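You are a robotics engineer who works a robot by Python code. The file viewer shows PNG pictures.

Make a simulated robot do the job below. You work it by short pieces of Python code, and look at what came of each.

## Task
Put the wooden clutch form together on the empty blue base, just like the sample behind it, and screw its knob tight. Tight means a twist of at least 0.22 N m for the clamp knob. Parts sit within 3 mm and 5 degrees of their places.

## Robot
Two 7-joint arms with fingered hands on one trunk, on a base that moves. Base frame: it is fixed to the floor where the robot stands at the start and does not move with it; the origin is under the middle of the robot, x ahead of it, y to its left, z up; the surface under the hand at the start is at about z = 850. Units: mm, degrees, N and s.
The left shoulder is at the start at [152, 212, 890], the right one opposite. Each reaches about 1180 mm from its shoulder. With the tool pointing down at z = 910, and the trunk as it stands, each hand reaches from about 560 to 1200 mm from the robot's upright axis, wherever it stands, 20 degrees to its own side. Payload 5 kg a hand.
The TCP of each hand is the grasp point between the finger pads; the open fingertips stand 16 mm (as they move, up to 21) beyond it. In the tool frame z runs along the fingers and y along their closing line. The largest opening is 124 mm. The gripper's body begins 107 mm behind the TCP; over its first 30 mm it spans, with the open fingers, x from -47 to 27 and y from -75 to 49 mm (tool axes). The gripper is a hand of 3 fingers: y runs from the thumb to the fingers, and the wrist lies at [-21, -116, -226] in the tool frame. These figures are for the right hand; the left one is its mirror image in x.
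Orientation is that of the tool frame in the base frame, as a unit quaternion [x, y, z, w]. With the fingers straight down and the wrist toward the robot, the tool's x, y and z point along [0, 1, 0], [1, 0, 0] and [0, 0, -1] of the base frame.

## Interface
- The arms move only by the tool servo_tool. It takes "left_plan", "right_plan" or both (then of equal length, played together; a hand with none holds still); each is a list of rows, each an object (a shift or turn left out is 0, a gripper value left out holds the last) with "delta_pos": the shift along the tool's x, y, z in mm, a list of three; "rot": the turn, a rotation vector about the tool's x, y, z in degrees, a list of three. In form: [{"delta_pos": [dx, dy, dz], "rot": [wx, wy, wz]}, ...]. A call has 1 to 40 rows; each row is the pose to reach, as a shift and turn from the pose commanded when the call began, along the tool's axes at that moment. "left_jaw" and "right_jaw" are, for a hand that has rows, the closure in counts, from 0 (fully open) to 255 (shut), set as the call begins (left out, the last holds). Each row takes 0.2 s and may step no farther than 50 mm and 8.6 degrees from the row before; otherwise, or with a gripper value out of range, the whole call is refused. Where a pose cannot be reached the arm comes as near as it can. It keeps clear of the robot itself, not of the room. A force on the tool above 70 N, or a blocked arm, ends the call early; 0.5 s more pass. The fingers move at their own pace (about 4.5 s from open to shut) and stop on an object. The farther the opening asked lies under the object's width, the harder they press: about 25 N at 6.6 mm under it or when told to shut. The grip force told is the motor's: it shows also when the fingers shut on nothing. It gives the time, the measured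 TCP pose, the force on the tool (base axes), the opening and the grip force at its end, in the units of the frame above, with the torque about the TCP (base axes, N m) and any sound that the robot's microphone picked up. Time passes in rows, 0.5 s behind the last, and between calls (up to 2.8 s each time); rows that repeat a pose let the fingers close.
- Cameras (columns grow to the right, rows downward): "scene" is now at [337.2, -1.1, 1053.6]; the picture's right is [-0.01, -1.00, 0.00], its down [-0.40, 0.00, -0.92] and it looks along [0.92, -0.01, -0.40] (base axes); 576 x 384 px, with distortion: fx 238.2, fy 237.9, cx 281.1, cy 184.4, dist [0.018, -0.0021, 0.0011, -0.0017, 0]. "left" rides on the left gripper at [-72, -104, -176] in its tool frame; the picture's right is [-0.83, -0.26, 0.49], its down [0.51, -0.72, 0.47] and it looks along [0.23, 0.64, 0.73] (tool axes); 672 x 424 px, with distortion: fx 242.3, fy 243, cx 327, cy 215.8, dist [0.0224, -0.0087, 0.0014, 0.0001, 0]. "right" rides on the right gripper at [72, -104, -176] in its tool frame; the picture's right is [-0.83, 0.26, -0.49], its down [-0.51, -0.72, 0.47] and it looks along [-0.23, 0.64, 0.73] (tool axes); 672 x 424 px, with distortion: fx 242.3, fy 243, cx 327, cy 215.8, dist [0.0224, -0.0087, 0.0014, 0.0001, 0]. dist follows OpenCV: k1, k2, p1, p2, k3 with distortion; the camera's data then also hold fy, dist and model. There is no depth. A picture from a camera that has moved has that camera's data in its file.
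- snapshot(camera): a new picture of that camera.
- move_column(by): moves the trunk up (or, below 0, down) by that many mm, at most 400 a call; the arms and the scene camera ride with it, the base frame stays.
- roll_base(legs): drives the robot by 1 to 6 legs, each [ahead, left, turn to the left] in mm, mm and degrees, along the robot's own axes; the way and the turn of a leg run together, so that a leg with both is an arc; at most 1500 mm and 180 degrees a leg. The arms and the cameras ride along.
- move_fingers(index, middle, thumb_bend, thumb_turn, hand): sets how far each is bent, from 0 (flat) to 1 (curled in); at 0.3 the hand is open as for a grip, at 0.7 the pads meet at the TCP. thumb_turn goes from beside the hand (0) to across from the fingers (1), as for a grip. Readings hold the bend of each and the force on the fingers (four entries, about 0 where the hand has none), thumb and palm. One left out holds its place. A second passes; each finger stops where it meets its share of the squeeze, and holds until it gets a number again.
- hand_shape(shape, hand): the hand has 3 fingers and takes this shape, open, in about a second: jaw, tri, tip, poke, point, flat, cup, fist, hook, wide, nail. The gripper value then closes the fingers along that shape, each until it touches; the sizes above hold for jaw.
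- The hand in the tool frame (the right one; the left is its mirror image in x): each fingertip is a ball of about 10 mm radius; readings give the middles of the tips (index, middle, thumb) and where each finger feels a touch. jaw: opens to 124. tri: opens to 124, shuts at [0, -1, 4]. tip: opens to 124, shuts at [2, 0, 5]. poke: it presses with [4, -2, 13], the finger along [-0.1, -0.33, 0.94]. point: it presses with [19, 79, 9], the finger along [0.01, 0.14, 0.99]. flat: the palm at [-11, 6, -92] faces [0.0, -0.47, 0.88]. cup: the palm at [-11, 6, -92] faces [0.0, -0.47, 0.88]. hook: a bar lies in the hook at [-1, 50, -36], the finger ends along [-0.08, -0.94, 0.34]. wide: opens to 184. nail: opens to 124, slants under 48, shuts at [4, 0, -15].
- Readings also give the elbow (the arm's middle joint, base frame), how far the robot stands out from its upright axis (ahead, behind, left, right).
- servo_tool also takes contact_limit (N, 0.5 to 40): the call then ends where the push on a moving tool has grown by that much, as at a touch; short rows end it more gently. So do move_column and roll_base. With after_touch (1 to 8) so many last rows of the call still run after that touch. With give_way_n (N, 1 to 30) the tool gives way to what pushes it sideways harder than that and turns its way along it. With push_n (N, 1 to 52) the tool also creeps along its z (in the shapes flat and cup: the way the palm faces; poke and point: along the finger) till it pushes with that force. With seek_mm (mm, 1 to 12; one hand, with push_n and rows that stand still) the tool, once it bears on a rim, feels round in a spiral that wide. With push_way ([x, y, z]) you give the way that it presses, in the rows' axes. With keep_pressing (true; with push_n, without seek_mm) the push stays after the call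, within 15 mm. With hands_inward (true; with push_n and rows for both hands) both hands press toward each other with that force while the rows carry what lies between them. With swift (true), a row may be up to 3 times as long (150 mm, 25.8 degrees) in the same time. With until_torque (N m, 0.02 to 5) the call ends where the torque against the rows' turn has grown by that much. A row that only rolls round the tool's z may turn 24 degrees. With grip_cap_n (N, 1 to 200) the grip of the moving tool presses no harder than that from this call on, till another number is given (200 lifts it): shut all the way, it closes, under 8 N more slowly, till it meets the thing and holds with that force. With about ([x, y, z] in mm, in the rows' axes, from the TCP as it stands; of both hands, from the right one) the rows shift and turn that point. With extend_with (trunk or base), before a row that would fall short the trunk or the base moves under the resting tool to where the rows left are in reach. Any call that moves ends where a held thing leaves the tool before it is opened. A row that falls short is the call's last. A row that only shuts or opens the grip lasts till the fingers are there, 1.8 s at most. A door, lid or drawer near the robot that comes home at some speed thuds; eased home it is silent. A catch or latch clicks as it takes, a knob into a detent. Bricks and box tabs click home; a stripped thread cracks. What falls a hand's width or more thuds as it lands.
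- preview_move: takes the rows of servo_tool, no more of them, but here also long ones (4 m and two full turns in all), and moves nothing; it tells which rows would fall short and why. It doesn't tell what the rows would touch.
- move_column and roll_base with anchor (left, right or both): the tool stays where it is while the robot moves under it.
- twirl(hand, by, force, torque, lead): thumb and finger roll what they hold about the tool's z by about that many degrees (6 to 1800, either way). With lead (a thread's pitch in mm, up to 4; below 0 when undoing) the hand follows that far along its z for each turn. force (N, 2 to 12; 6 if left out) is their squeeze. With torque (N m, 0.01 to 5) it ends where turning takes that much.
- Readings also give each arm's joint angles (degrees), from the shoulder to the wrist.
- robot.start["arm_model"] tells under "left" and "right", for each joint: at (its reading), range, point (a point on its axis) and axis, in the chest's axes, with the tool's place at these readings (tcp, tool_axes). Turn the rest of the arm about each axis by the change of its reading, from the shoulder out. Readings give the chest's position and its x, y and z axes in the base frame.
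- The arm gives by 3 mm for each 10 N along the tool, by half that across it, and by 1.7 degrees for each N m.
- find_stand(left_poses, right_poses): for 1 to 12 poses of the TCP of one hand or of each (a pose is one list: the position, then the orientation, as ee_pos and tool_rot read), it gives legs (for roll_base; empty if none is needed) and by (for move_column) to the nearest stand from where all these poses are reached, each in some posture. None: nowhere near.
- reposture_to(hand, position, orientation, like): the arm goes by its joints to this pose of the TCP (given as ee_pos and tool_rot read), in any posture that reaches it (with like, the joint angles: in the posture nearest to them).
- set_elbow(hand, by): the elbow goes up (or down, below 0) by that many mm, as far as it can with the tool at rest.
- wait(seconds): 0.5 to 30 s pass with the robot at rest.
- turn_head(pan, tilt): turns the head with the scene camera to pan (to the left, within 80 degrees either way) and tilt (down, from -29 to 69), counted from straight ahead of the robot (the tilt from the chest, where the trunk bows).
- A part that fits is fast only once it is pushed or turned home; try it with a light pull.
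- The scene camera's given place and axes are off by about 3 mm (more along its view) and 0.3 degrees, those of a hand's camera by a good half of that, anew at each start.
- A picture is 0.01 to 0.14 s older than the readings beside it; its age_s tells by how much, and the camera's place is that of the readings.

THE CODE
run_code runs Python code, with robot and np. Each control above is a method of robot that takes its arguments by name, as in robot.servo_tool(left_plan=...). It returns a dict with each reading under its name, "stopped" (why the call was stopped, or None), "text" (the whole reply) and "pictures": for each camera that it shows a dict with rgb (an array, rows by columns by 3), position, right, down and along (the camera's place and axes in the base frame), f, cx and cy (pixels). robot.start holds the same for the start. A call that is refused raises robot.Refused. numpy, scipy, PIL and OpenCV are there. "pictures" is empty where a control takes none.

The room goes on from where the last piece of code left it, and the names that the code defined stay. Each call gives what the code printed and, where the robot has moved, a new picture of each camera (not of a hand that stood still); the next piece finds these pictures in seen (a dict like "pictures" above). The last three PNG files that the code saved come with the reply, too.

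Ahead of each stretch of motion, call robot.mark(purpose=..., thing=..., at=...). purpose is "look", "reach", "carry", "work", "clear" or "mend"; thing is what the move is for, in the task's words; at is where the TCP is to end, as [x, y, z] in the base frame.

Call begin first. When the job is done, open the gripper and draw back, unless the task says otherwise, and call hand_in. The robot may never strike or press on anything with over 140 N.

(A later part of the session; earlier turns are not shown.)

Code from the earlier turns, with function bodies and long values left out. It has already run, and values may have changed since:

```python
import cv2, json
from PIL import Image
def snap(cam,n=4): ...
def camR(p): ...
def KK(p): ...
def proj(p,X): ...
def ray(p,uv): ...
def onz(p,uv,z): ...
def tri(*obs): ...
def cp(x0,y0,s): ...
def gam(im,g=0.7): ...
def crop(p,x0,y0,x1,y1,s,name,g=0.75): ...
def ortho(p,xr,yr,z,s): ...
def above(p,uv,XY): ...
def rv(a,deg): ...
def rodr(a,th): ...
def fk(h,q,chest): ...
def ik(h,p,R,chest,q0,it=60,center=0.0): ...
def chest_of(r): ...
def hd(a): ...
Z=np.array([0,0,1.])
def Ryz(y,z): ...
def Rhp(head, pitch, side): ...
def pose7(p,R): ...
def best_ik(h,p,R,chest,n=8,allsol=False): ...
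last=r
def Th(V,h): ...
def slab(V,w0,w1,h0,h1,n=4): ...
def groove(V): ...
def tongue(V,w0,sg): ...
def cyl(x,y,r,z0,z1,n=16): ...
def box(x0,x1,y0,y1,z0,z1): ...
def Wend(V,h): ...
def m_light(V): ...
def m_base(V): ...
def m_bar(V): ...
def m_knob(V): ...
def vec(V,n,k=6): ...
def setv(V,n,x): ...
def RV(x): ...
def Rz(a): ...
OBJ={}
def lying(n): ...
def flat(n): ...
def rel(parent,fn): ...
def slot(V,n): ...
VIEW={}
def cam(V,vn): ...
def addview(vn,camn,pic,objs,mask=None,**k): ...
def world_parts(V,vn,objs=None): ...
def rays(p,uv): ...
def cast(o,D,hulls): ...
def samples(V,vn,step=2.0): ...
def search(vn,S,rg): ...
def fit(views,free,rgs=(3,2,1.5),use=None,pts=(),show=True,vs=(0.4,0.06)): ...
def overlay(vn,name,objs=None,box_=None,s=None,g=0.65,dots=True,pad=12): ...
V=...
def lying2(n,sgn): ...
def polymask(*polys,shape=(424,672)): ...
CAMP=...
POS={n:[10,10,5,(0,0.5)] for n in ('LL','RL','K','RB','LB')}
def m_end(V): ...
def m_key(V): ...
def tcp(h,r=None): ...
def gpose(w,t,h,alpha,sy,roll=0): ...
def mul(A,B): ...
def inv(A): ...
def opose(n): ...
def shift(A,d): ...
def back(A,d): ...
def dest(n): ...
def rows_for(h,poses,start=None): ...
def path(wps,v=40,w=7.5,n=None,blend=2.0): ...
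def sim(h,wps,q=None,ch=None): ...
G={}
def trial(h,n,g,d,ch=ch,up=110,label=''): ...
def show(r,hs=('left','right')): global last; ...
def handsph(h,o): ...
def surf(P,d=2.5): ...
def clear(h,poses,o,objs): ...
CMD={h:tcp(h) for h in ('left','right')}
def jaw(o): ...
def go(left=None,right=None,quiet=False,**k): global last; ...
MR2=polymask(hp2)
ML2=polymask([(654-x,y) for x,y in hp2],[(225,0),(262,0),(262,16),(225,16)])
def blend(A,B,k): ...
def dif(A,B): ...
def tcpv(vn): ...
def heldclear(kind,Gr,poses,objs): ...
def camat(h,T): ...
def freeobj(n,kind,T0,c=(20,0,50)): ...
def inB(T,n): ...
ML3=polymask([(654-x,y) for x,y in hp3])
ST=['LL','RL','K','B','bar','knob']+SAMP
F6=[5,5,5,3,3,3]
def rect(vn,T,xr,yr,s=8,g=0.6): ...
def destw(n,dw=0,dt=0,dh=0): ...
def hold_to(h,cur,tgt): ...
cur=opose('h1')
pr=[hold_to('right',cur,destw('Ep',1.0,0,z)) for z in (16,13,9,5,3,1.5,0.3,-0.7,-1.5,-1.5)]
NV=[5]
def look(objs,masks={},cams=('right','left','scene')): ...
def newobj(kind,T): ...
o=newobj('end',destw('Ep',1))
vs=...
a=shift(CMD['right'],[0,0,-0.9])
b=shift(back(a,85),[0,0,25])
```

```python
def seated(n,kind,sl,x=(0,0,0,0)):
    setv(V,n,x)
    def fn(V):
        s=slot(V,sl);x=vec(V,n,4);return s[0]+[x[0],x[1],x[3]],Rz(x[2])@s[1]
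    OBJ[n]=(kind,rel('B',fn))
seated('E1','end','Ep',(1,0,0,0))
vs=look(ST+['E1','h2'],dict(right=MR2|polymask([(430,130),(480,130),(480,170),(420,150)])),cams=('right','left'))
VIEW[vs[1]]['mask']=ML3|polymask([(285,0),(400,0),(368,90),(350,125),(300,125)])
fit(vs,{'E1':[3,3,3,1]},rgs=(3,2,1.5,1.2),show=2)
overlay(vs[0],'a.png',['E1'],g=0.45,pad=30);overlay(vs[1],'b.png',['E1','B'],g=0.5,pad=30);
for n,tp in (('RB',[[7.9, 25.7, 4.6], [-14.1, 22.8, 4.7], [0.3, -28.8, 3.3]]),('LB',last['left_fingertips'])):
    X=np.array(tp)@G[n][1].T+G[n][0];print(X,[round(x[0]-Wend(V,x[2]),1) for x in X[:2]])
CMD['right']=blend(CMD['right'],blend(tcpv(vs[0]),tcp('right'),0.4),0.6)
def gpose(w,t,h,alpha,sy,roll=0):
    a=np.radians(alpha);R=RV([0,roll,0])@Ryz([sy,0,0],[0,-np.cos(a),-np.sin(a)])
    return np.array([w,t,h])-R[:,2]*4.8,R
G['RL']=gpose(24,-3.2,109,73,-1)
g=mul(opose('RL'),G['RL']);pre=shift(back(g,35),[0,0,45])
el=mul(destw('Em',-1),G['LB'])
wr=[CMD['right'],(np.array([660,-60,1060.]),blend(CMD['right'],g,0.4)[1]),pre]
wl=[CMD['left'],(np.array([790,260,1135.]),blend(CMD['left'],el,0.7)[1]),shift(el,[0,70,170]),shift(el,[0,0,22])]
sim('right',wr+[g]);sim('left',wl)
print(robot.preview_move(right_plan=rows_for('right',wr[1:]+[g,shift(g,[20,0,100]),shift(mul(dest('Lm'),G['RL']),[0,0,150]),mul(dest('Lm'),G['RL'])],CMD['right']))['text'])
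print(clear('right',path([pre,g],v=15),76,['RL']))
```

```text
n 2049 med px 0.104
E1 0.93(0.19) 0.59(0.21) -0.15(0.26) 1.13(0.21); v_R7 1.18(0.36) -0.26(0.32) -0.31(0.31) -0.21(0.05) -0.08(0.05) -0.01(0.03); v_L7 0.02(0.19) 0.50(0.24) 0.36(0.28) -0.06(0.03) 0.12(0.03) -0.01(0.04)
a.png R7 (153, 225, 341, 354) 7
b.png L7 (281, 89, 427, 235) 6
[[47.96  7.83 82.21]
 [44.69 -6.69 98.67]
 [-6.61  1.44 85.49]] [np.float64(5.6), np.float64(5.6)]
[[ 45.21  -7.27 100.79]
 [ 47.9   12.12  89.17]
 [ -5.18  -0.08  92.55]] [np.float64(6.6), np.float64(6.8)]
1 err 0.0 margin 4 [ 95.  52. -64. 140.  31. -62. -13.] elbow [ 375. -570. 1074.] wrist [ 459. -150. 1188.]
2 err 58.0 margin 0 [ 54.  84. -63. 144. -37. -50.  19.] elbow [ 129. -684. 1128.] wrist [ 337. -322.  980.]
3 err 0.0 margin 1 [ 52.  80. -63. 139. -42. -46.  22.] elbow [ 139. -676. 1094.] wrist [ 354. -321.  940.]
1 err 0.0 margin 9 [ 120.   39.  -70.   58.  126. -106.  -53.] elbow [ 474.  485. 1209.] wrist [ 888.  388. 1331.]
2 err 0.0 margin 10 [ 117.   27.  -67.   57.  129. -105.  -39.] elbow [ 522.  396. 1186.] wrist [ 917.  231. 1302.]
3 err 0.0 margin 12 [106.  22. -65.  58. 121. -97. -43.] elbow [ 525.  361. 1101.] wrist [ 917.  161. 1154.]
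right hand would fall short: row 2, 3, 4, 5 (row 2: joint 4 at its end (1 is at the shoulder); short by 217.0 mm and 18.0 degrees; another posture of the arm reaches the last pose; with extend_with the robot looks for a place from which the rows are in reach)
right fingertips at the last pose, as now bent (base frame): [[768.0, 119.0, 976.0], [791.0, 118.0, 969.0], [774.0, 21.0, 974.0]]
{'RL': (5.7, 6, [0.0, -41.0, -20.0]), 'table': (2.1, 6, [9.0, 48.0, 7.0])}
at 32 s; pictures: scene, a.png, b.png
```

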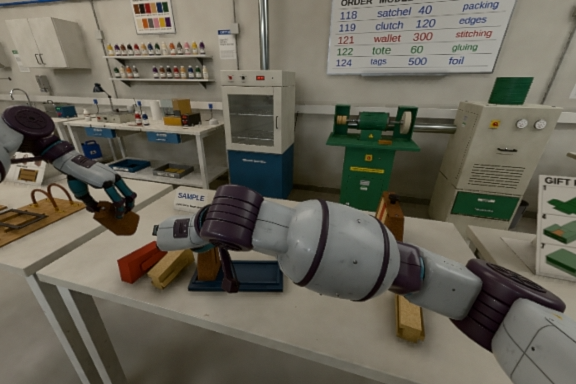

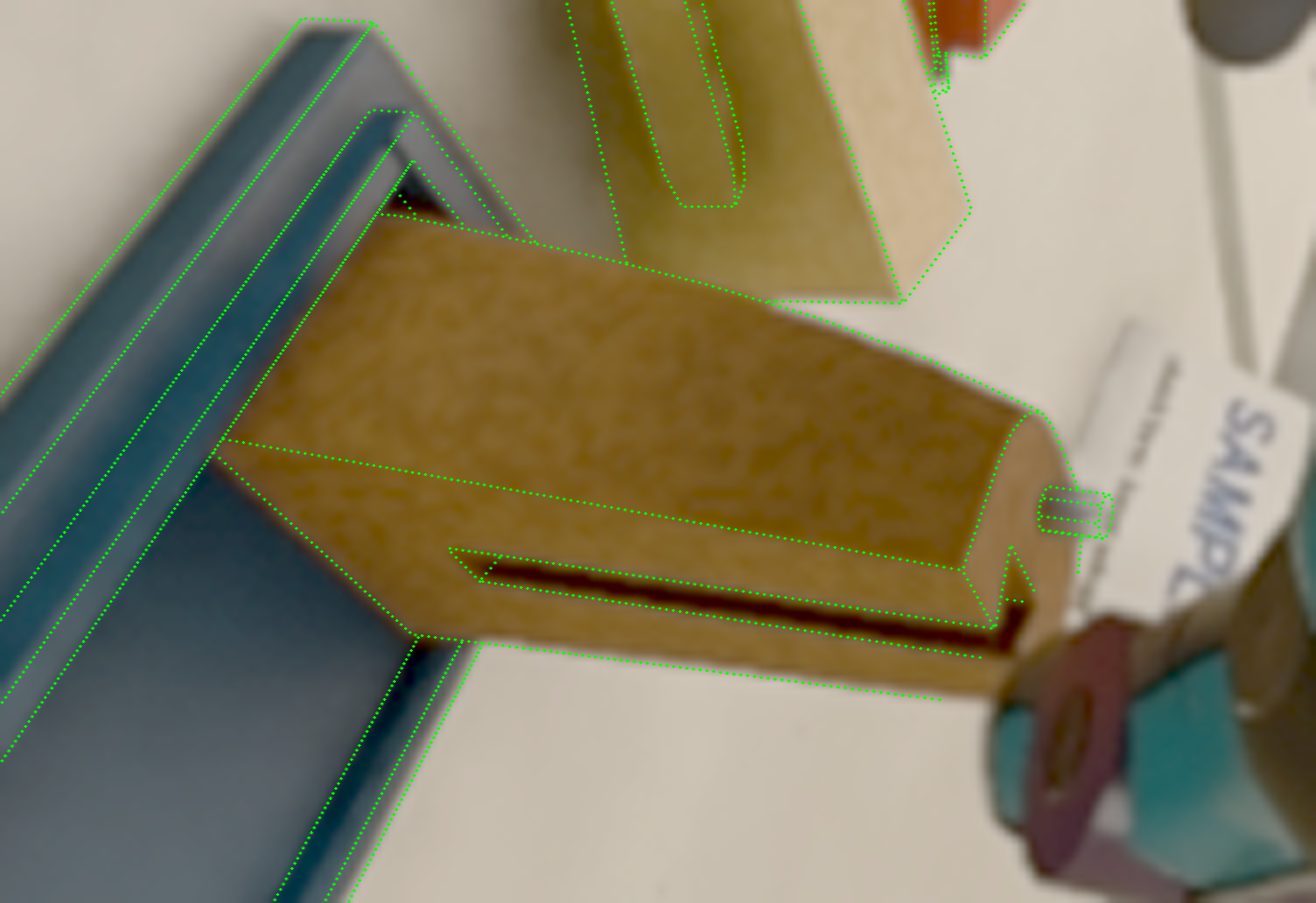

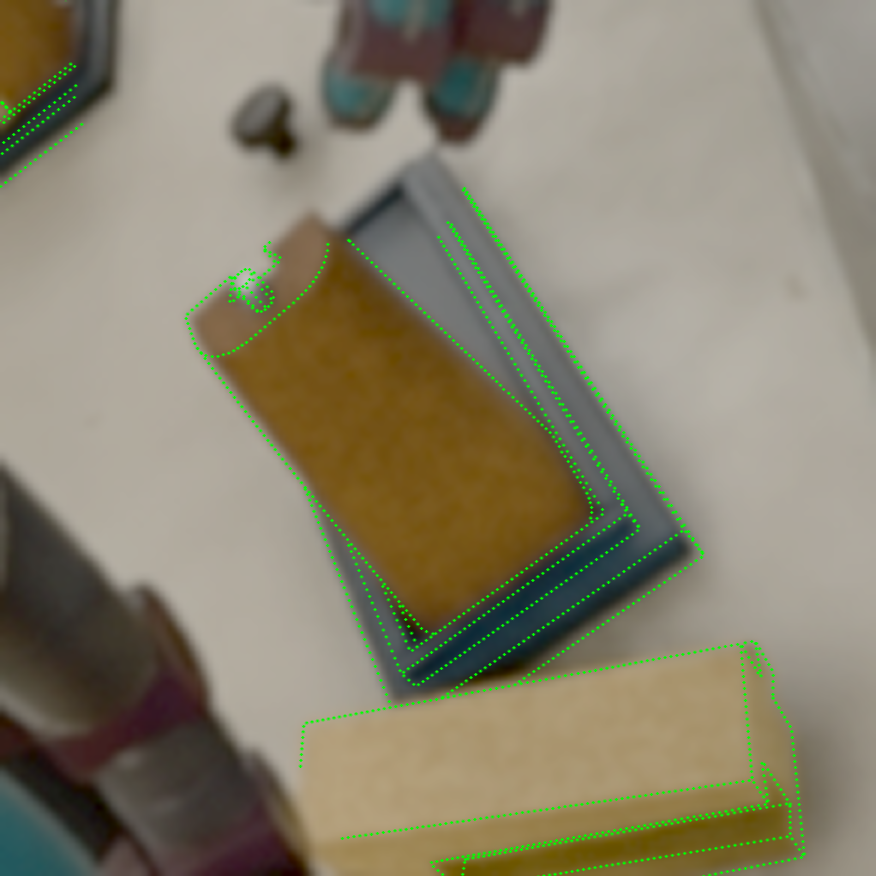

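```python
FL=1.0
waitR=(np.array([690,-320,985.]),g[1])
wr=[CMD['right'],(np.array([690,-40,1050.]),blend(CMD['right'],g,0.4)[1]),waitR]
pl=path(wl,v=34,w=6);pr=path(wr,v=40);print(len(pl),len(pr))
pl=[CMD['left']]*2+pl;pr=pr+[pr[-1]]*(len(pl)-len(pr))
def handgap(pl,pr,ol=40,orr=76):
    A=handsph('left',ol);B=handsph('right',orr)
    return [int((np.linalg.norm((A[:,:3]@a[1].T+a[0])[:,None]-(B[:,:3]@b[1].T+b[0])[None],axis=2)-A[:,3][:,None]-B[:,3]).min()) for a,b in zip(pl,pr)]
print(handgap(pl,pr))
print(clear('right',pr,76,['RL','sbar','sEm','E1','B','knob']))
hc=heldclear('end',G['LB'],pl,['K','LL','E1']);print(hc,clear('left',pl,34,['E1']))
def prev(left=None,right=None):
    tx=robot.preview_move(**{h+'_plan':rows_for(h,p,CMD[h]) for h,p in (('left',left),('right',right)) if p is not None})['text'];print(tx.split('\n')[0] if 'every row' in tx else tx);return 'every row' in tx
if prev(pl,pr) and hc['E1'][0]>20 and min(handgap(pl,pr))>60:
    robot.mark(purpose='carry',thing='second brown end piece of the clutch form',at=list(map(float,el[0])))
    r=go(pl,pr)
```

```text
18 16
[168, 193, 220, 235, 243, 251, 260, 270, 280, 287, 292, 296, 301, 307, 308, 295, 274, 255, 243, 239]
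{}
{'K': (np.float64(46.0), 0), 'LL': (np.float64(78.3), 5), 'E1': (np.float64(33.0), 10), 'z': [949, 949, 953, 961, 973, 985, 998, 1012, 1024, 1030, 1031, 1032, 1033, 1026, 1006, 976, 946, 916, 894, 886]} {}
every row is in reach
t 36.8 stopped: None
left [776.3, 30.6, 983.3] F [0.4, 0.5, -1.7] T [-0.03, -0.01, -0.02] w 30.1 gf 25.2 ff [13.3, 8.8, 0.0, 0.0, 25.3, 0.1] 
   tips [[-8.2, 23.3, 4.4], [14.5, 25.0, 4.5], [1.3, -27.7, 3.5]] q [110.9, 23.8, -76.9, 58.5, 129.4, -92.2, -46.0] el [524.3, 372.7, 1134.4]
right [692.8, -322.3, 987.1] F [0.2, 0.4, 0.2] T [-0.01, 0.0, -0.02] w 76.3 gf 0.2 ff [0.0, 0.0, 0.0, 0.0, 0.0, 0.1] 
   tips [[9.0, 48.1, 5.7], [-15.6, 48.7, 5.5], [0.4, -49.2, 5.0]] q [68.7, 80.9, -57.9, 135.0, -13.6, -37.0, 8.2] el [159.3, -678.1, 1127.5]
  >> left_touch: [[-6.9, 15.7, 5.1], [15.9, 18.0, 5.8], [1.2, -22.4, 3.3]]
  >> left joints allow a turn about the tool's z of: [30.0, -190.0]
  >> right joints allow a turn about the tool's z of: [280.0, -170.0]
    left meas-cmd [-2.13 -0.74 -1.02] [ 0.16  0.1  -0.22]
    right meas-cmd [ 2.8 -2.3  2.1] [ 0.08 -0.09  0.16]
at 37 s; pictures: scene, right, left
```

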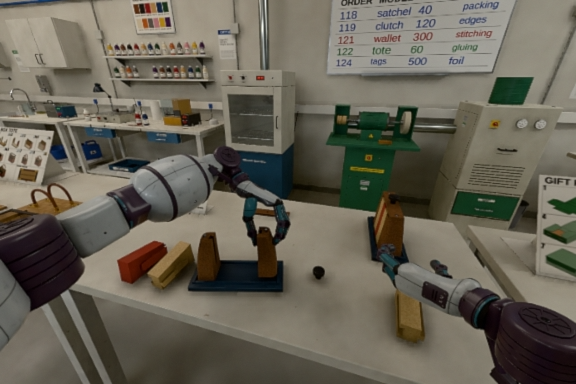

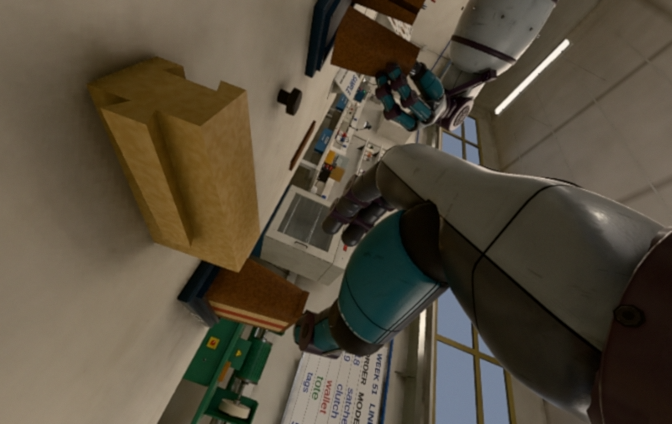

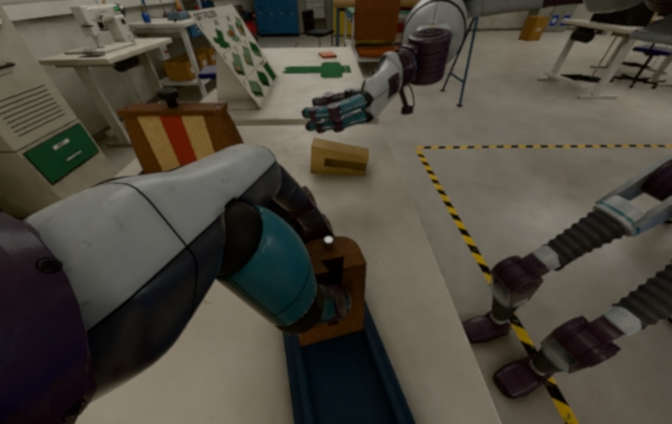

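```python
def smask(*p): return polymask(*p,shape=(384,576))
def automask(vn,extra=2):
    """mask the hands that a view sees from outside"""
    v=VIEW[vn];c=cam(V,vn);m=np.zeros(v['pic']['rgb'].shape[:2],np.uint8)
    ys,xs=np.mgrid[:m.shape[0],:m.shape[1]];D=rays(c,np.c_[xs.ravel(),ys.ravel()]).astype(np.float32)
    for h in ('left','right'):
        if h==v['cam']: continue
        tp=np.array(last[h+'_fingertips']);S=handsph(h,tp[0,1]-tp[2,1]-20);S[:,2]-=2*(S[:,2]>-20);p,R=tcp(h);X=S[:,:3]@R.T+p;rr=S[:,3]+extra
        wr=X[np.argmax(S[:,3])];eb=np.array(last[h+'_elbow']);s=np.linspace(0,1,10)[:,None]
        X=np.vstack([X,wr+(eb-wr)*s]);rr=np.r_[rr,[75]*10]
        for x,r_ in zip(X-c['position'],rr):
            d=np.linalg.norm(x)
            if d>r_: m|=(D@(x/d).astype(np.float32)>np.cos(np.arcsin(r_/d)+0.006)).reshape(m.shape).astype(np.uint8)
    v['mask']=m if v['mask'] is None else v['mask']|m
def look(objs,masks={},cams=('right','left','scene')):
    NV[0]+=1;out=[]
    for c in cams:
        vn=c[0].upper()+str(NV[0]);addview(vn,c,snap(c,12 if c!='scene' else 6),objs,masks.get(c),tcps={h:tcp(h) for h in ('left','right')});out.append(vn);automask(vn)
    return out
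def sync(vs,k=0.6):
    for vn in vs:
        h=VIEW[vn]['cam']
        if h!='scene': CMD[h]=blend(CMD[h],blend(tcpv(vn),tcp(h),0.35),k)
o=newobj('end',mul(tcp('left'),inv(G['LB'])))
vs=look(ST+['E1',o],dict(right=MR2,left=ML3))
fit(vs,{o:F6},rgs=(4,3,2,1.5,1.2),show=2)
fit(vs+['R7','L7'],{o:F6,'E1':[3,3,3,1],'RL':[3,3,3],**{n:1 for n in 'tn tw td tc tl ht gn gw gd'.split()}},rgs=(1.5,1.2),show=2)
print(inB(opose(o),'Em'))
overlay(vs[0],'a.png',box_=(70,0,440,290),g=0.5,s=4);overlay(vs[1],'b.png',[o,'B'],g=0.45);overlay(vs[2],'c.png',[o,'B','E1']);
```

```text
n 2893 med px 0.119
o20 2.67(0.20) -0.17(0.25) -0.88(0.19) -0.65(0.19) -1.38(0.18) 0.02(0.60); v_R8 0.83(0.08) -0.88(0.08) 0.72(0.07) -0.06(0.01) 0.00(0.02) 0.01(0.02); v_L8 0.28(0.22) 0.67(0.33) 0.60(0.28) -0.09(0.04) -0.01(0.03) -0.05(0.02); v_S8 -0.02(0.53) 0.23(0.55) 0.41(0.29) -0.02(0.05) 0.03(0.03) 0.00(0.03)
n 5108 med px 0.096
o20 2.60(0.21) -0.24(0.26) -0.92(0.19) -0.64(0.18) -1.28(0.18) -0.10(0.58); E1 1.05(0.17) 0.79(0.19) -0.16(0.25) 1.07(0.18); RL 711.35(0.16) -316.79(0.13) 156.85(0.05); tn 5.12(0.17); tw 9.01(0.04); td 10.06(0.06); tc 1.99(0.29); tl 8.51(0.97); ht 30.46(0.50); gn 10.05(0.17); gw 11.78(0.50); gd 10.67(0.13); v_R8 0.50(0.13) -0.47(0.23) 0.70(0.12) -0.01(0.03) 0.02(0.02) 0.03(0.02); v_L8 0.09(0.22) 0.84(0.34) 0.54(0.30) -0.04(0.04) 0.01(0.03) -0.07(0.02); v_S8 0.02(0.53) 0.06(0.55) 0.27(0.30) -0.03(0.05) 0.02(0.03) -0.01(0.03); v_R7 1.01(0.34) -0.58(0.30) -0.21(0.27) -0.25(0.04) -0.06(0.05) -0.01(0.03); v_L7 0.03(0.19) 0.51(0.24) 0.37(0.29) -0.05(0.03) 0.12(0.03) -0.02(0.04)
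(array([-2.22, -1.56, 19.93]), array([-1.19,  0.44, -0.33]))
a.png R8 (70, 0, 440, 290) 4
b.png L8 (271, 223, 426, 424) 4
c.png S8 (174, 214, 294, 304) 11
at 37 s; pictures: a.png, b.png, c.png
```

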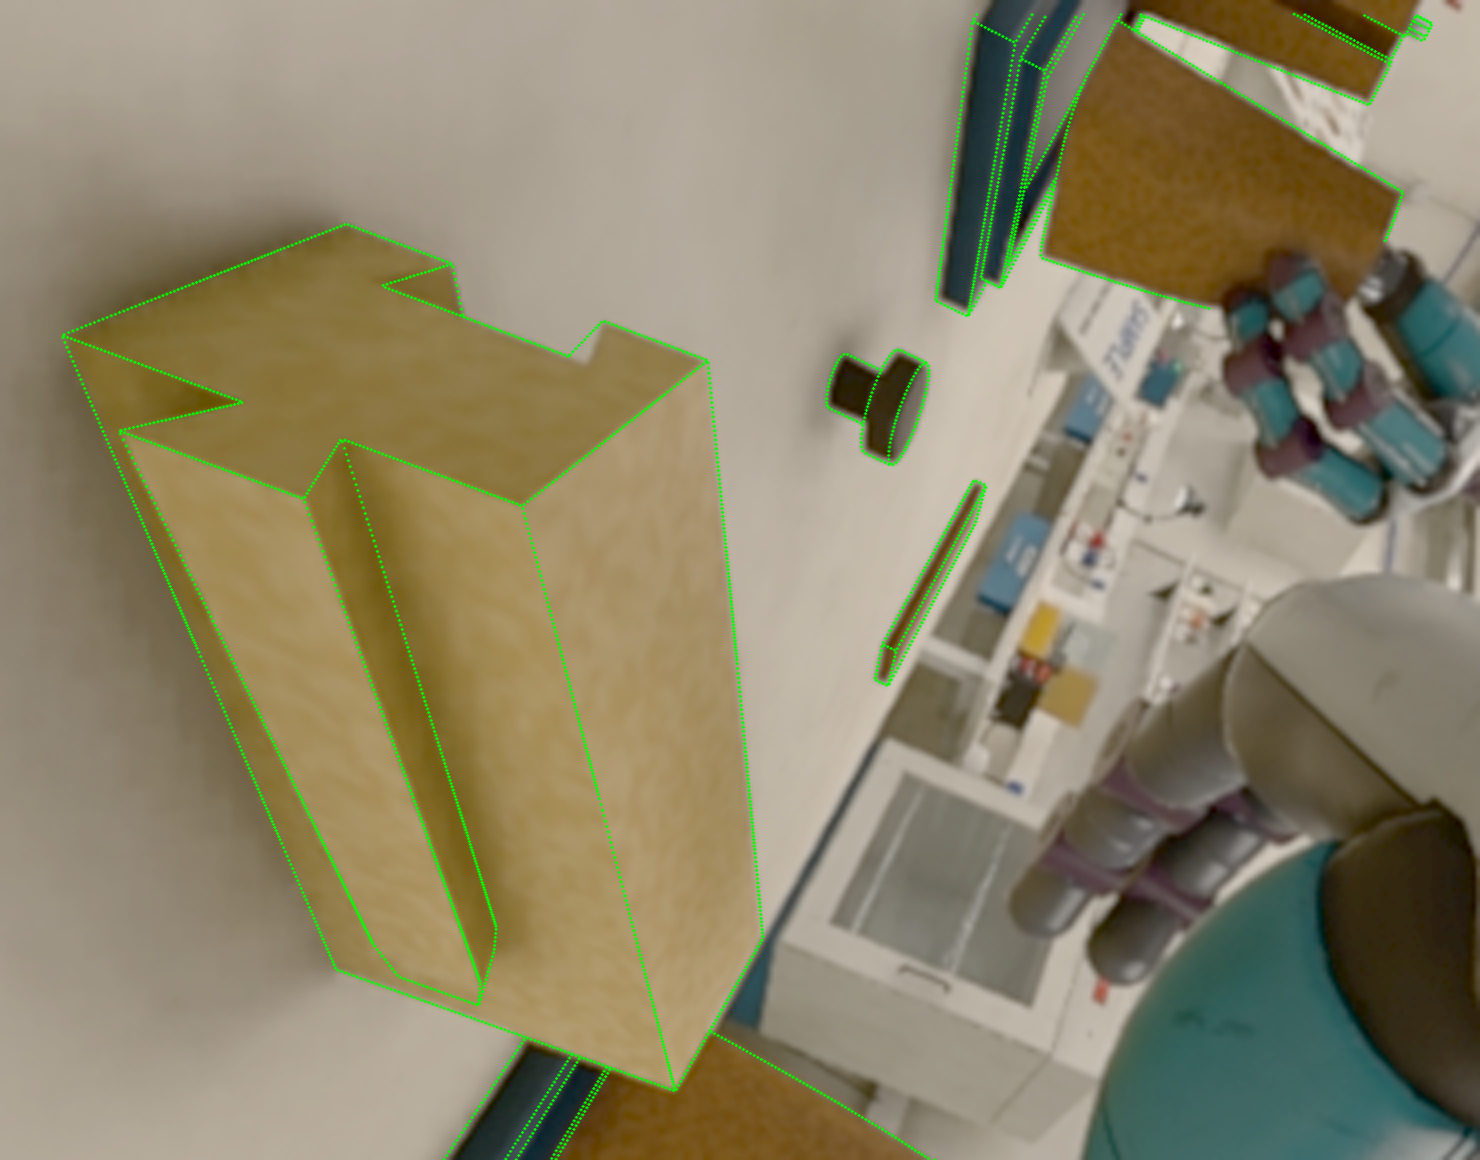

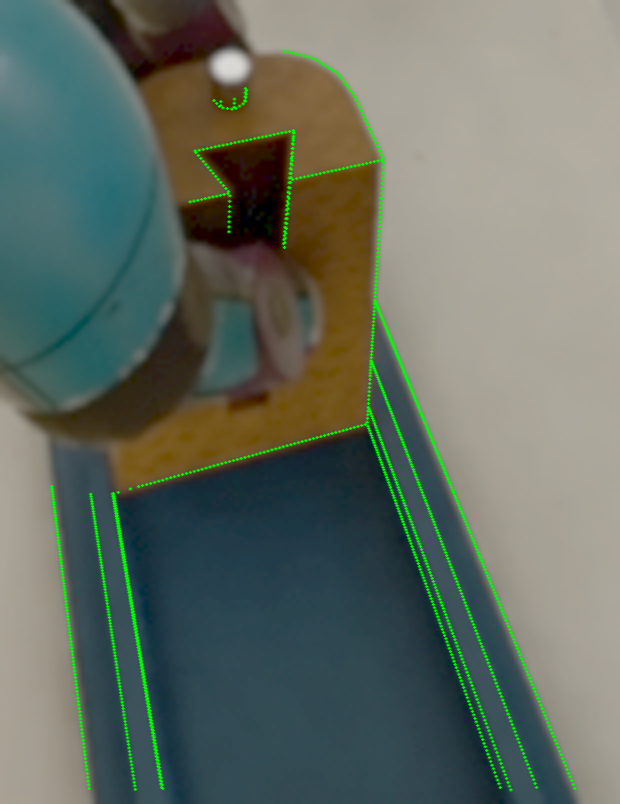

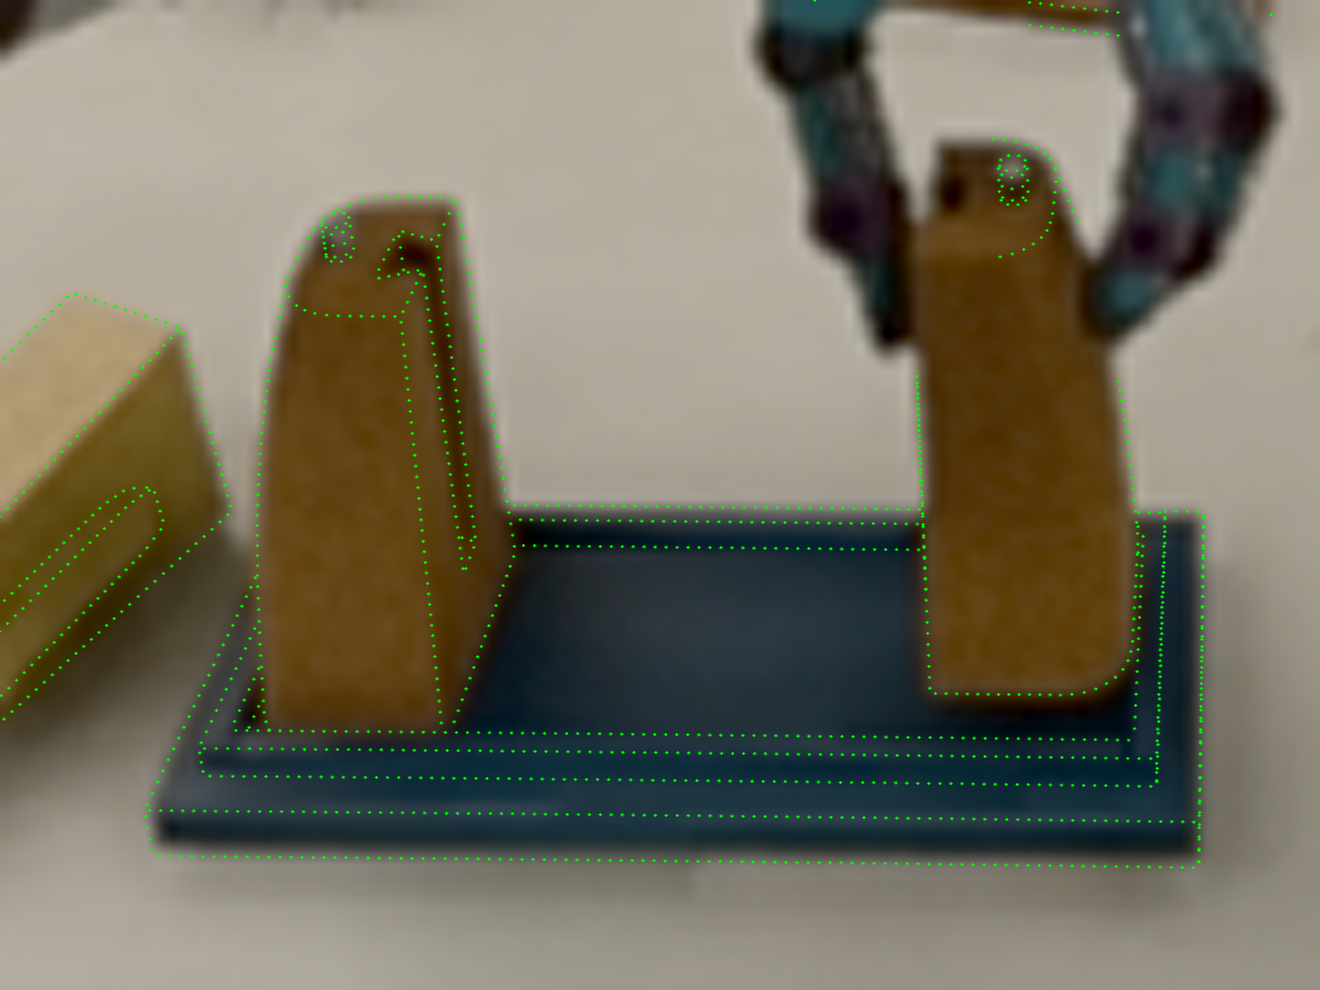

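```python
V.update(gw=14.2,gd=10.9,kn=9.2,kw=13.2)
setv(V,'RL0',[711.84,-314.12,158.12,0]);OBJ['RL0']=('light',lying('RL0'))
for vn in 'S0 S1 L0 L1 R0 R1 R2 R3 L3'.split(): VIEW[vn]['objs']=['RL0' if x=='RL' else x for x in VIEW[vn]['objs']]
for vn in 'R4 L4'.split(): VIEW[vn]['objs'].remove('RL')
sync(vs)
cur=opose(o)
pl=[hold_to('left',cur,destw('Em',-1.0,0.6,z+FL)) for z in (16,13,9,5,3,1.5,0.5,-0.2,-0.5,-0.5,-0.5)]
r=go(left=pl,contact_limit=5)
o=newobj('end',destw('Em',-1,0.6,1))
vs=look(ST+['E1',o],dict(right=MR2,left=ML3))
fit(vs,{o:F6},rgs=(3,2,1.5,1.2),show=2);print(inB(opose(o),'Em'))
```

```text
t 39.2 stopped: None
left [777.4, 30.7, 962.9] F [-0.5, 0.4, -1.6] T [-0.03, -0.02, 0.01] w 30.1 gf 25.4 ff [14.3, 8.3, 0.0, 0.0, 25.6, 0.0] 
   tips [[-8.9, 22.8, 5.4], [15.5, 25.9, 3.7], [0.2, -28.1, 3.4]] q [109.7, 23.4, -76.9, 57.6, 128.7, -92.1, -46.2] el [529.8, 369.8, 1122.8]
  >> left_mean force: [0.04, -0.58, -2.23]
  >> left_touch: [[-9.7, 15.4, 6.4], [16.0, 18.0, 5.1], [0.1, -22.9, 3.7]]
  >> right_mean force: [-0.41, 0.2, -0.32]
  >> left joints allow a turn about the tool's z of: [30.0, -190.0]
    left meas-cmd [-0.37 -0.71 -0.99] [ 0.08 -0.16  0.16]
n 3167 med px 0.097
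o22 -0.30(0.28) -0.09(0.34) 0.48(0.34) -0.01(0.28) -0.54(0.25) 0.80(0.72); v_R9 0.56(0.07) -0.44(0.06) 0.70(0.06) -0.01(0.01) 0.04(0.02) 0.01(0.02); v_L9 -1.02(0.18) 0.48(0.32) 1.01(0.27) 0.06(0.04) -0.02(0.03) -0.03(0.02); v_S9 -0.03(0.53) -0.00(0.56) 0.25(0.30) -0.04(0.05) 0.03(0.03) -0.01(0.03)
(array([-1.09,  0.71,  1.49]), array([-0.53, -0.01,  0.8 ]))
at 39 s; pictures: scene, left
```

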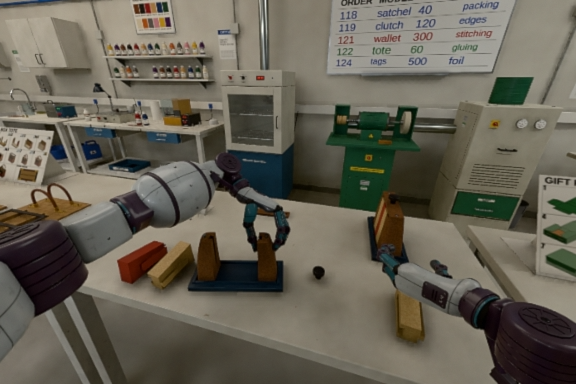

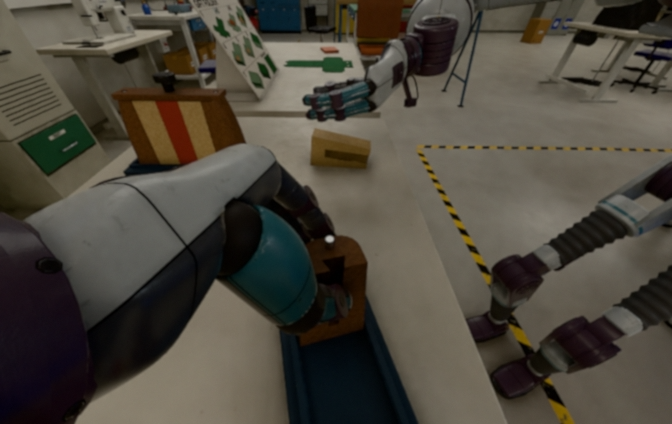

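```python
sync(vs)
a=shift(CMD['left'],[0,0,-1.2])
robot.mark(purpose='clear',thing='second brown end piece of the clutch form',at=list(map(float,a[0]+[0,0,110])))
r=go(left=[a]*7,left_jaw=jaw(76))
if r['left_grip_width']>70:
    r=robot.move_column(by=110);show(r);print(r['chest position'],r['chest axes'],r['trunk travel left (down, up)'])
    for h in CMD: print(dif(tcp(h),CMD[h]));CMD[h]=tcp(h)
```

```text
t 41.0 stopped: None
left [776.5, 29.8, 963.1] F [0.1, 1.4, -0.1] T [0.01, -0.02, -0.03] w 75.3 gf 0.1 ff [0.1, 0.1, 0.1, 0.0, 0.1, 0.0] 
   tips [[-8.6, 46.9, 5.0], [15.3, 47.6, 5.9], [-0.4, -49.1, 4.1]] q [109.6, 23.4, -76.9, 57.6, 128.6, -92.0, -46.2] el [526.8, 369.0, 1122.9]
  >> left_mean force: [0.5, -0.02, 0.51]
  >> right_mean force: [0.13, 0.15, 0.13]
  >> left joints allow a turn about the tool's z of: [30.0, -190.0]
    left meas-cmd [-1.19 -1.38  0.64] [ 0.05 -0.03  0.03]
t 42.9 stopped: None
left [777.7, 29.2, 1071.0] F [0.5, -0.1, 1.3] T [0.04, -0.02, 0.01] w 75.7 gf 0.1 ff [0.1, 0.0, 0.0, 0.0, 0.1, 0.1] 
   tips [[-8.6, 48.2, 5.4], [15.3, 47.6, 5.9], [-0.4, -49.1, 4.1]] q [86.6, 10.1, -36.9, 45.9, 93.2, -110.7, -45.5] el [497.0, 273.2, 1160.8]
right [693.6, -320.8, 1094.5] F [0.0, -0.7, -0.1] T [0.0, 0.06, -0.01] w 76.3 gf 0.0 ff [0.1, 0.0, 0.0, 0.1, 0.0, 0.1] 
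   tips [[9.0, 48.1, 5.7], [-15.6, 48.7, 5.5], [0.4, -49.2, 5.0]] q [41.1, 72.5, -37.2, 130.7, -4.4, -34.7, -7.0] el [137.9, -660.6, 1178.0]
[30.3, -0.4, 1322.8] [[0.9446, 0.0001, -0.3283], [0.0, 1.0, 0.0003], [0.3283, -0.0002, 0.9446]] [-503.0, 61.0]
(array([  0.01,  -1.98, 108.54]), array([-0.42,  0.37,  0.03]))
(array([  1.55,   1.93, 108.81]), array([0.01, 0.09, 0.15]))
at 43 s; pictures: scene, right, left
```

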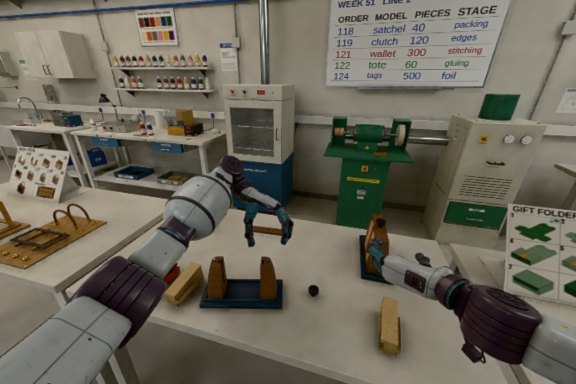

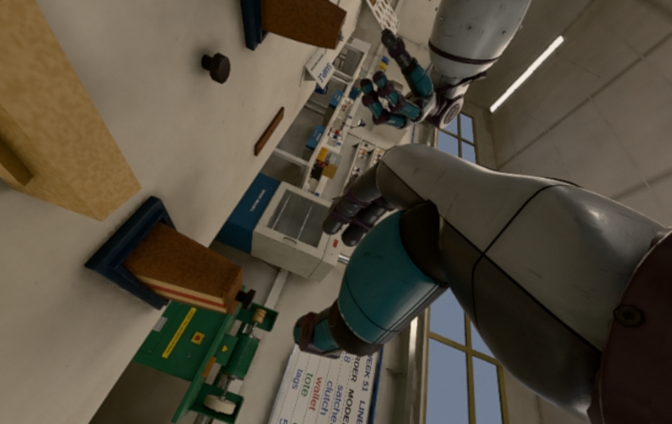

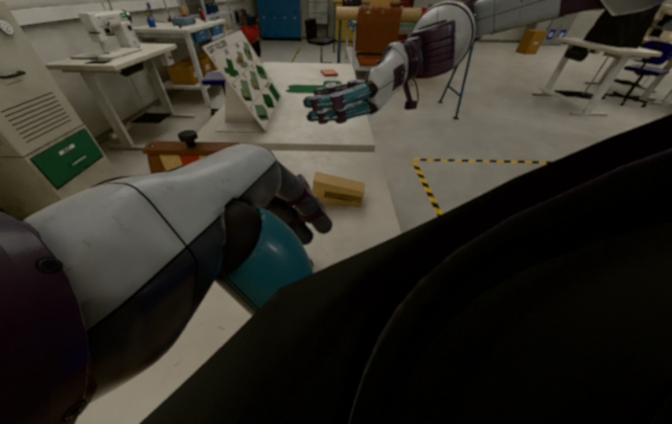

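```python
seated('E2','end','Em',(-1,0.6,0,1.05))
vs=look(ST+['E1','E2'],dict(right=MR2),cams=('right','scene'))
VIEW[vs[1]]['mask']|=smask([(0,350),(90,280),(150,230),(185,255),(130,330),(60,384),(0,384)])
fit(vs,{'E2':[3,3,3,0.3]},rgs=(3,2,1.5,1.2),show=2);sync(vs,0.6)
G['RL']=gpose(24,-3.0,109,73,-1)
g=mul(opose('RL'),G['RL']);pre=shift(back(g,30),[0,0,22])
W1=(np.array([850,300,985.]),Ryz(hd(-60),-Z))
wl=[CMD['left'],(np.array([820,260,1075.]),blend(CMD['left'],W1,0.8)[1]),W1]
wr=[CMD['right'],shift(pre,[5,-2,70]),pre]
sim('left',wl);sim('right',wr+[g,shift(g,[20,0,100]),shift(mul(dest('Lm'),G['RL']),[0,0,150]),mul(dest('Lm'),G['RL'])])
pl=path(wl,v=32,w=6);pr=path(wr,v=30,n=len(pl));print(len(pl),len(pr))
print(clear('right',pr+[g],76,['RL','sbar','sEm']),clear('left',pl,76,['E1','E2','LL','K']))
print(proj(camat('left',W1),[778,54,990]))
prev(right=wr[1:]+[g,shift(g,[20,0,100]),shift(mul(dest('Lm'),G['RL']),[0,0,150]),mul(dest('Lm'),G['RL'])])
if prev(pl,pr):
    robot.mark(purpose='reach',thing='light side piece of the clutch form',at=list(map(float,g[0])))
    r=go(pl,pr)
```

```text
n 1801 med px 0.114
E2 -0.90(0.40) 0.53(0.41) 0.34(0.89) 0.92(0.20); v_R10 -0.24(0.14) -0.62(0.14) -1.23(0.13) -0.04(0.02) -0.15(0.02) -0.08(0.03); v_S10 0.08(0.61) -0.03(0.58) 0.04(0.40) -0.02(0.04) 0.03(0.04) -0.03(0.03)
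1 err 0.0 margin 11 [ 89.  43. -56.  72.  98. -81. -41.] elbow [ 404.  514. 1205.] wrist [ 818.  384. 1297.]
2 err 0.0 margin 38 [ 83.  44. -56.  70.  92. -69. -44.] elbow [ 384.  524. 1173.] wrist [ 811.  411. 1210.]
1 err 0.0 margin 7 [ 15.  69. -34. 137. -37. -41.   8.] elbow [  64. -650. 1120.] wrist [ 332. -306. 1039.]
2 err 0.0 margin 10 [ 11.  63. -35. 130. -48. -37.  12.] elbow [  43. -627. 1075.] wrist [ 327. -304.  969.]
3 err 0.0 margin 17 [ 12.  60. -35. 124. -50. -33.  14.] elbow [  48. -615. 1056.] wrist [ 354. -316.  940.]
4 err 0.0 margin 12 [ 21.  67. -36. 132. -32. -38.   6.] elbow [  86. -645. 1113.] wrist [ 374. -316. 1040.]
5 err 0.0 margin 10 [ 98.  15. -64.  62. 106. -88. -37.] elbow [ 513. -307. 1239.] wrist [ 859.  -48. 1337.]
6 err 0.0 margin 29 [ 89.  15. -67.  59. 102. -81. -45.] elbow [ 497. -302. 1169.] wrist [ 859.  -48. 1187.]
13 13
{'RL': (5.6, 13, [0.0, -41.0, -20.0]), 'table': (2.3, 13, [9.0, 48.0, 7.0])} {}
[418.37  58.31]
right hand would fall short: row 5, 6 (row 5: the arm would meet the other arm; short by 20.0 mm and 5.0 degrees; the last pose is in reach with the trunk moved by -150.0 mm; with extend_with the robot looks for a place from which the rows are in reach)
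right fingertips at the last pose, as now bent (base frame): [[767.0, 119.0, 977.0], [790.0, 118.0, 970.0], [773.0, 22.0, 976.0]]
every row is in reach
t 46.0 stopped: None
left [849.1, 302.3, 989.9] F [-0.5, -1.0, 0.4] T [0.0, -0.01, -0.02] w 75.7 gf 0.0 ff [0.0, 0.0, 0.1, 0.1, 0.0, 0.0] 
   tips [[-8.6, 48.2, 5.4], [15.3, 47.6, 5.9], [-0.4, -49.1, 4.1]] q [73.1, 36.6, -33.3, 70.2, 76.6, -81.2, -45.5] el [386.5, 480.9, 1104.0]
right [569.7, -283.3, 903.3] F [-0.3, 0.1, -0.1] T [0.0, 0.01, -0.02] w 76.3 gf 0.1 ff [0.1, 0.0, 0.0, 0.0, 0.0, 0.0] 
   tips [[9.0, 48.1, 5.7], [-15.6, 48.7, 5.5], [0.4, -49.2, 5.0]] q [10.8, 62.7, -34.8, 130.3, -47.4, -37.1, 11.7] el [42.0, -627.2, 1075.1]
  >> left joints allow a turn about the tool's z of: [80.0, -130.0]
  >> right joints allow a turn about the tool's z of: [180.0, -120.0]
    left meas-cmd [-0.9  2.3  4.9] [ 0.5 -0.1 -0.2]
    right meas-cmd [-1.32 -0.42  2.53] [-0.24  0.01 -0.2 ]
at 46 s; pictures: scene, right, left
```

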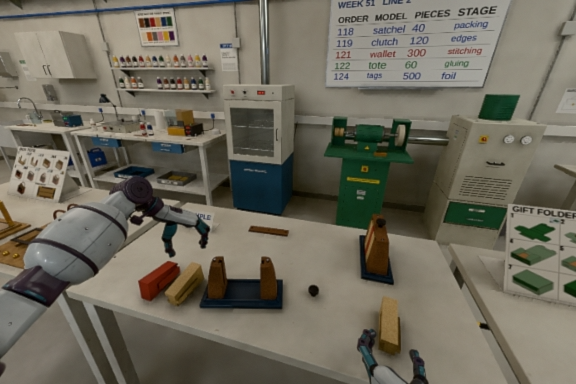

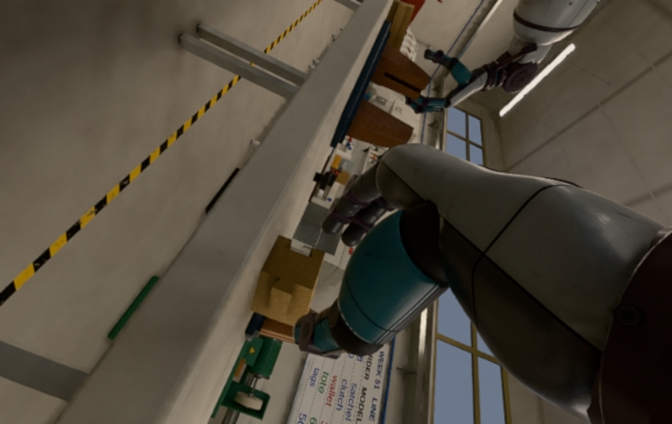

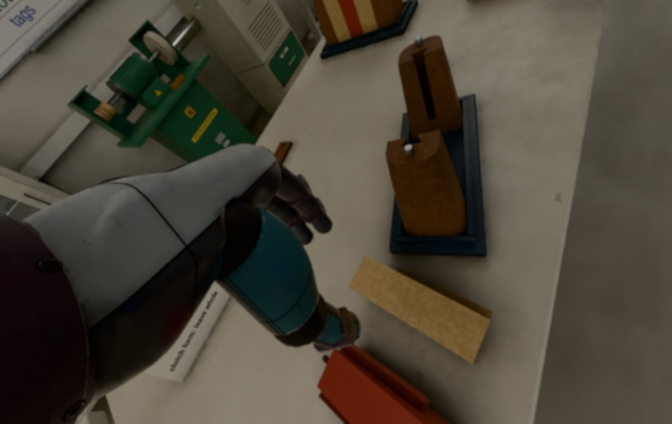

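```python
vs=look(ST+['E1','E2'],dict(right=MR2,left=ML2))
fit(vs,{'E2':[3,3,3,0.3],'E1':[3,3,3,0.3]},rgs=(3,2,1.5),show=2)
use=[v for v in VIEW if v not in ('L6','S6','L7','R9','S9')]
OF={n:F6 for n in OBJ if n[0] in 'oh'}
fit(use,{**CAMP,**POS,'RL0':[5,5,3],'zt':5,**OF,'E2':[3,3,3,1],'E1':[3,3,3,1]},rgs=(1.5,1.2))
for vn in vs[:2]: h=VIEW[vn]['cam'];print(dif(tcpv(vn),CMD[h]),dif(tcp(h),CMD[h]))
sync(vs,0.85)
b=overlay(vs[0],None,box_=(235,180,405,370),g=0.5,s=6)
T=tcpv(vs[0]);c=cam(V,vs[0])
for x in last['right_fingertips']:
    X=T[0]+T[1]@np.array(x);u=proj(c,X);cv2.circle(b,(int((u[0]-234.5)*6),int((u[1]-179.5)*6)),int(6*242*8/np.linalg.norm(X-c['position'])),(255,0,0),1)
Image.fromarray(b).save('a.png')
overlay(vs[1],'b.png',['E1','E2','B'],g=0.5);
```

```text
n 3074 med px 0.091
E2 -0.82(0.22) 0.71(0.15) 0.32(0.42) 0.73(0.17); E1 1.22(0.20) 0.54(0.18) 0.40(0.46) 0.88(0.20); v_R11 -0.38(0.18) -0.16(0.20) -0.44(0.28) -0.05(0.03) -0.03(0.03) -0.09(0.02); v_L11 -0.68(0.21) -0.18(0.13) 1.20(0.10) 0.10(0.02) -0.01(0.04) -0.06(0.02); v_S11 -0.05(0.58) 0.07(0.54) -0.06(0.33) -0.01(0.04) 0.03(0.03) -0.02(0.03)
n 25454 med px 0.093
c_scene 0.13(0.55) 0.12(0.50) 1.53(0.44) -0.30(0.06) 0.21(0.06) -0.10(0.05); c_left -0.31(0.31) 0.25(0.37) 0.63(0.38) -0.01(0.05) 0.22(0.05) 0.02(0.05); c_right 0.10(0.28) -1.81(0.31) 6.17(0.38) -0.10(0.04) 0.02(0.04) 0.01(0.04); LL 864.86(0.29) 303.25(0.39) 156.09(0.06); RL 711.13(0.34) -316.84(0.35) 156.84(0.04); K 767.82(0.33) 429.03(0.37) -19.91(0.07); RB 655.93(0.29) -183.81(0.34) -49.10(0.08); LB 975.65(0.41) 548.44(0.47) -168.88(0.12); B 779.11(0.26) 114.22(0.35) 88.25(0.04); SB 951.94(0.35) -389.71(0.42) -16.10(0.04); bar 1138.78(0.34) 43.76(0.50) 77.05(0.11); knob 775.45(0.28) -118.97(0.36); RL0 712.14(0.33) -314.32(0.35) 158.18(0.07);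 zt 849.43(0.26); h1 0.97(0.34) 0.93(0.40) -1.57(0.38) 1.66(0.24) -0.58(0.28) -2.47(0.26); h2 -1.53(0.37) 1.47(0.42) -1.25(0.34) -0.25(0.24) 3.83(0.15) -0.68(0.24); o18 -0.57(0.90) -0.13(0.61) 2.28(0.85) -0.50(0.77) 0.05(1.40) 0.72(0.37); o20 2.60(0.32) -0.16(0.43) -0.61(0.32) -0.70(0.19) -1.23(0.18) -0.09(0.58); o22 -0.72(0.83) 0.18(1.15) 0.29(1.66) -0.00(0.44) -0.38(0.40) 0.56(1.07); E2 -0.81(0.18) 0.65(0.14) 0.27(0.39) 0.77(0.16); E1 1.26(0.13) 0.64(0.13) -0.08(0.22) 0.94(0.14)
(array([-0.67, -1.17,  1.15]), array([-0.3 , -0.15, -0.11])) (array([-1.32, -0.42,  2.53]), array([-0.24,  0.01, -0.2 ]))
(array([-0.23,  4.08,  4.  ]), array([ 0.47, -0.1 , -0.24])) (array([-0.9,  2.3,  4.9]), array([ 0.5, -0.1, -0.2]))
b.png L11 (372, 22, 498, 269) 4
at 46 s; pictures: a.png, b.png
```

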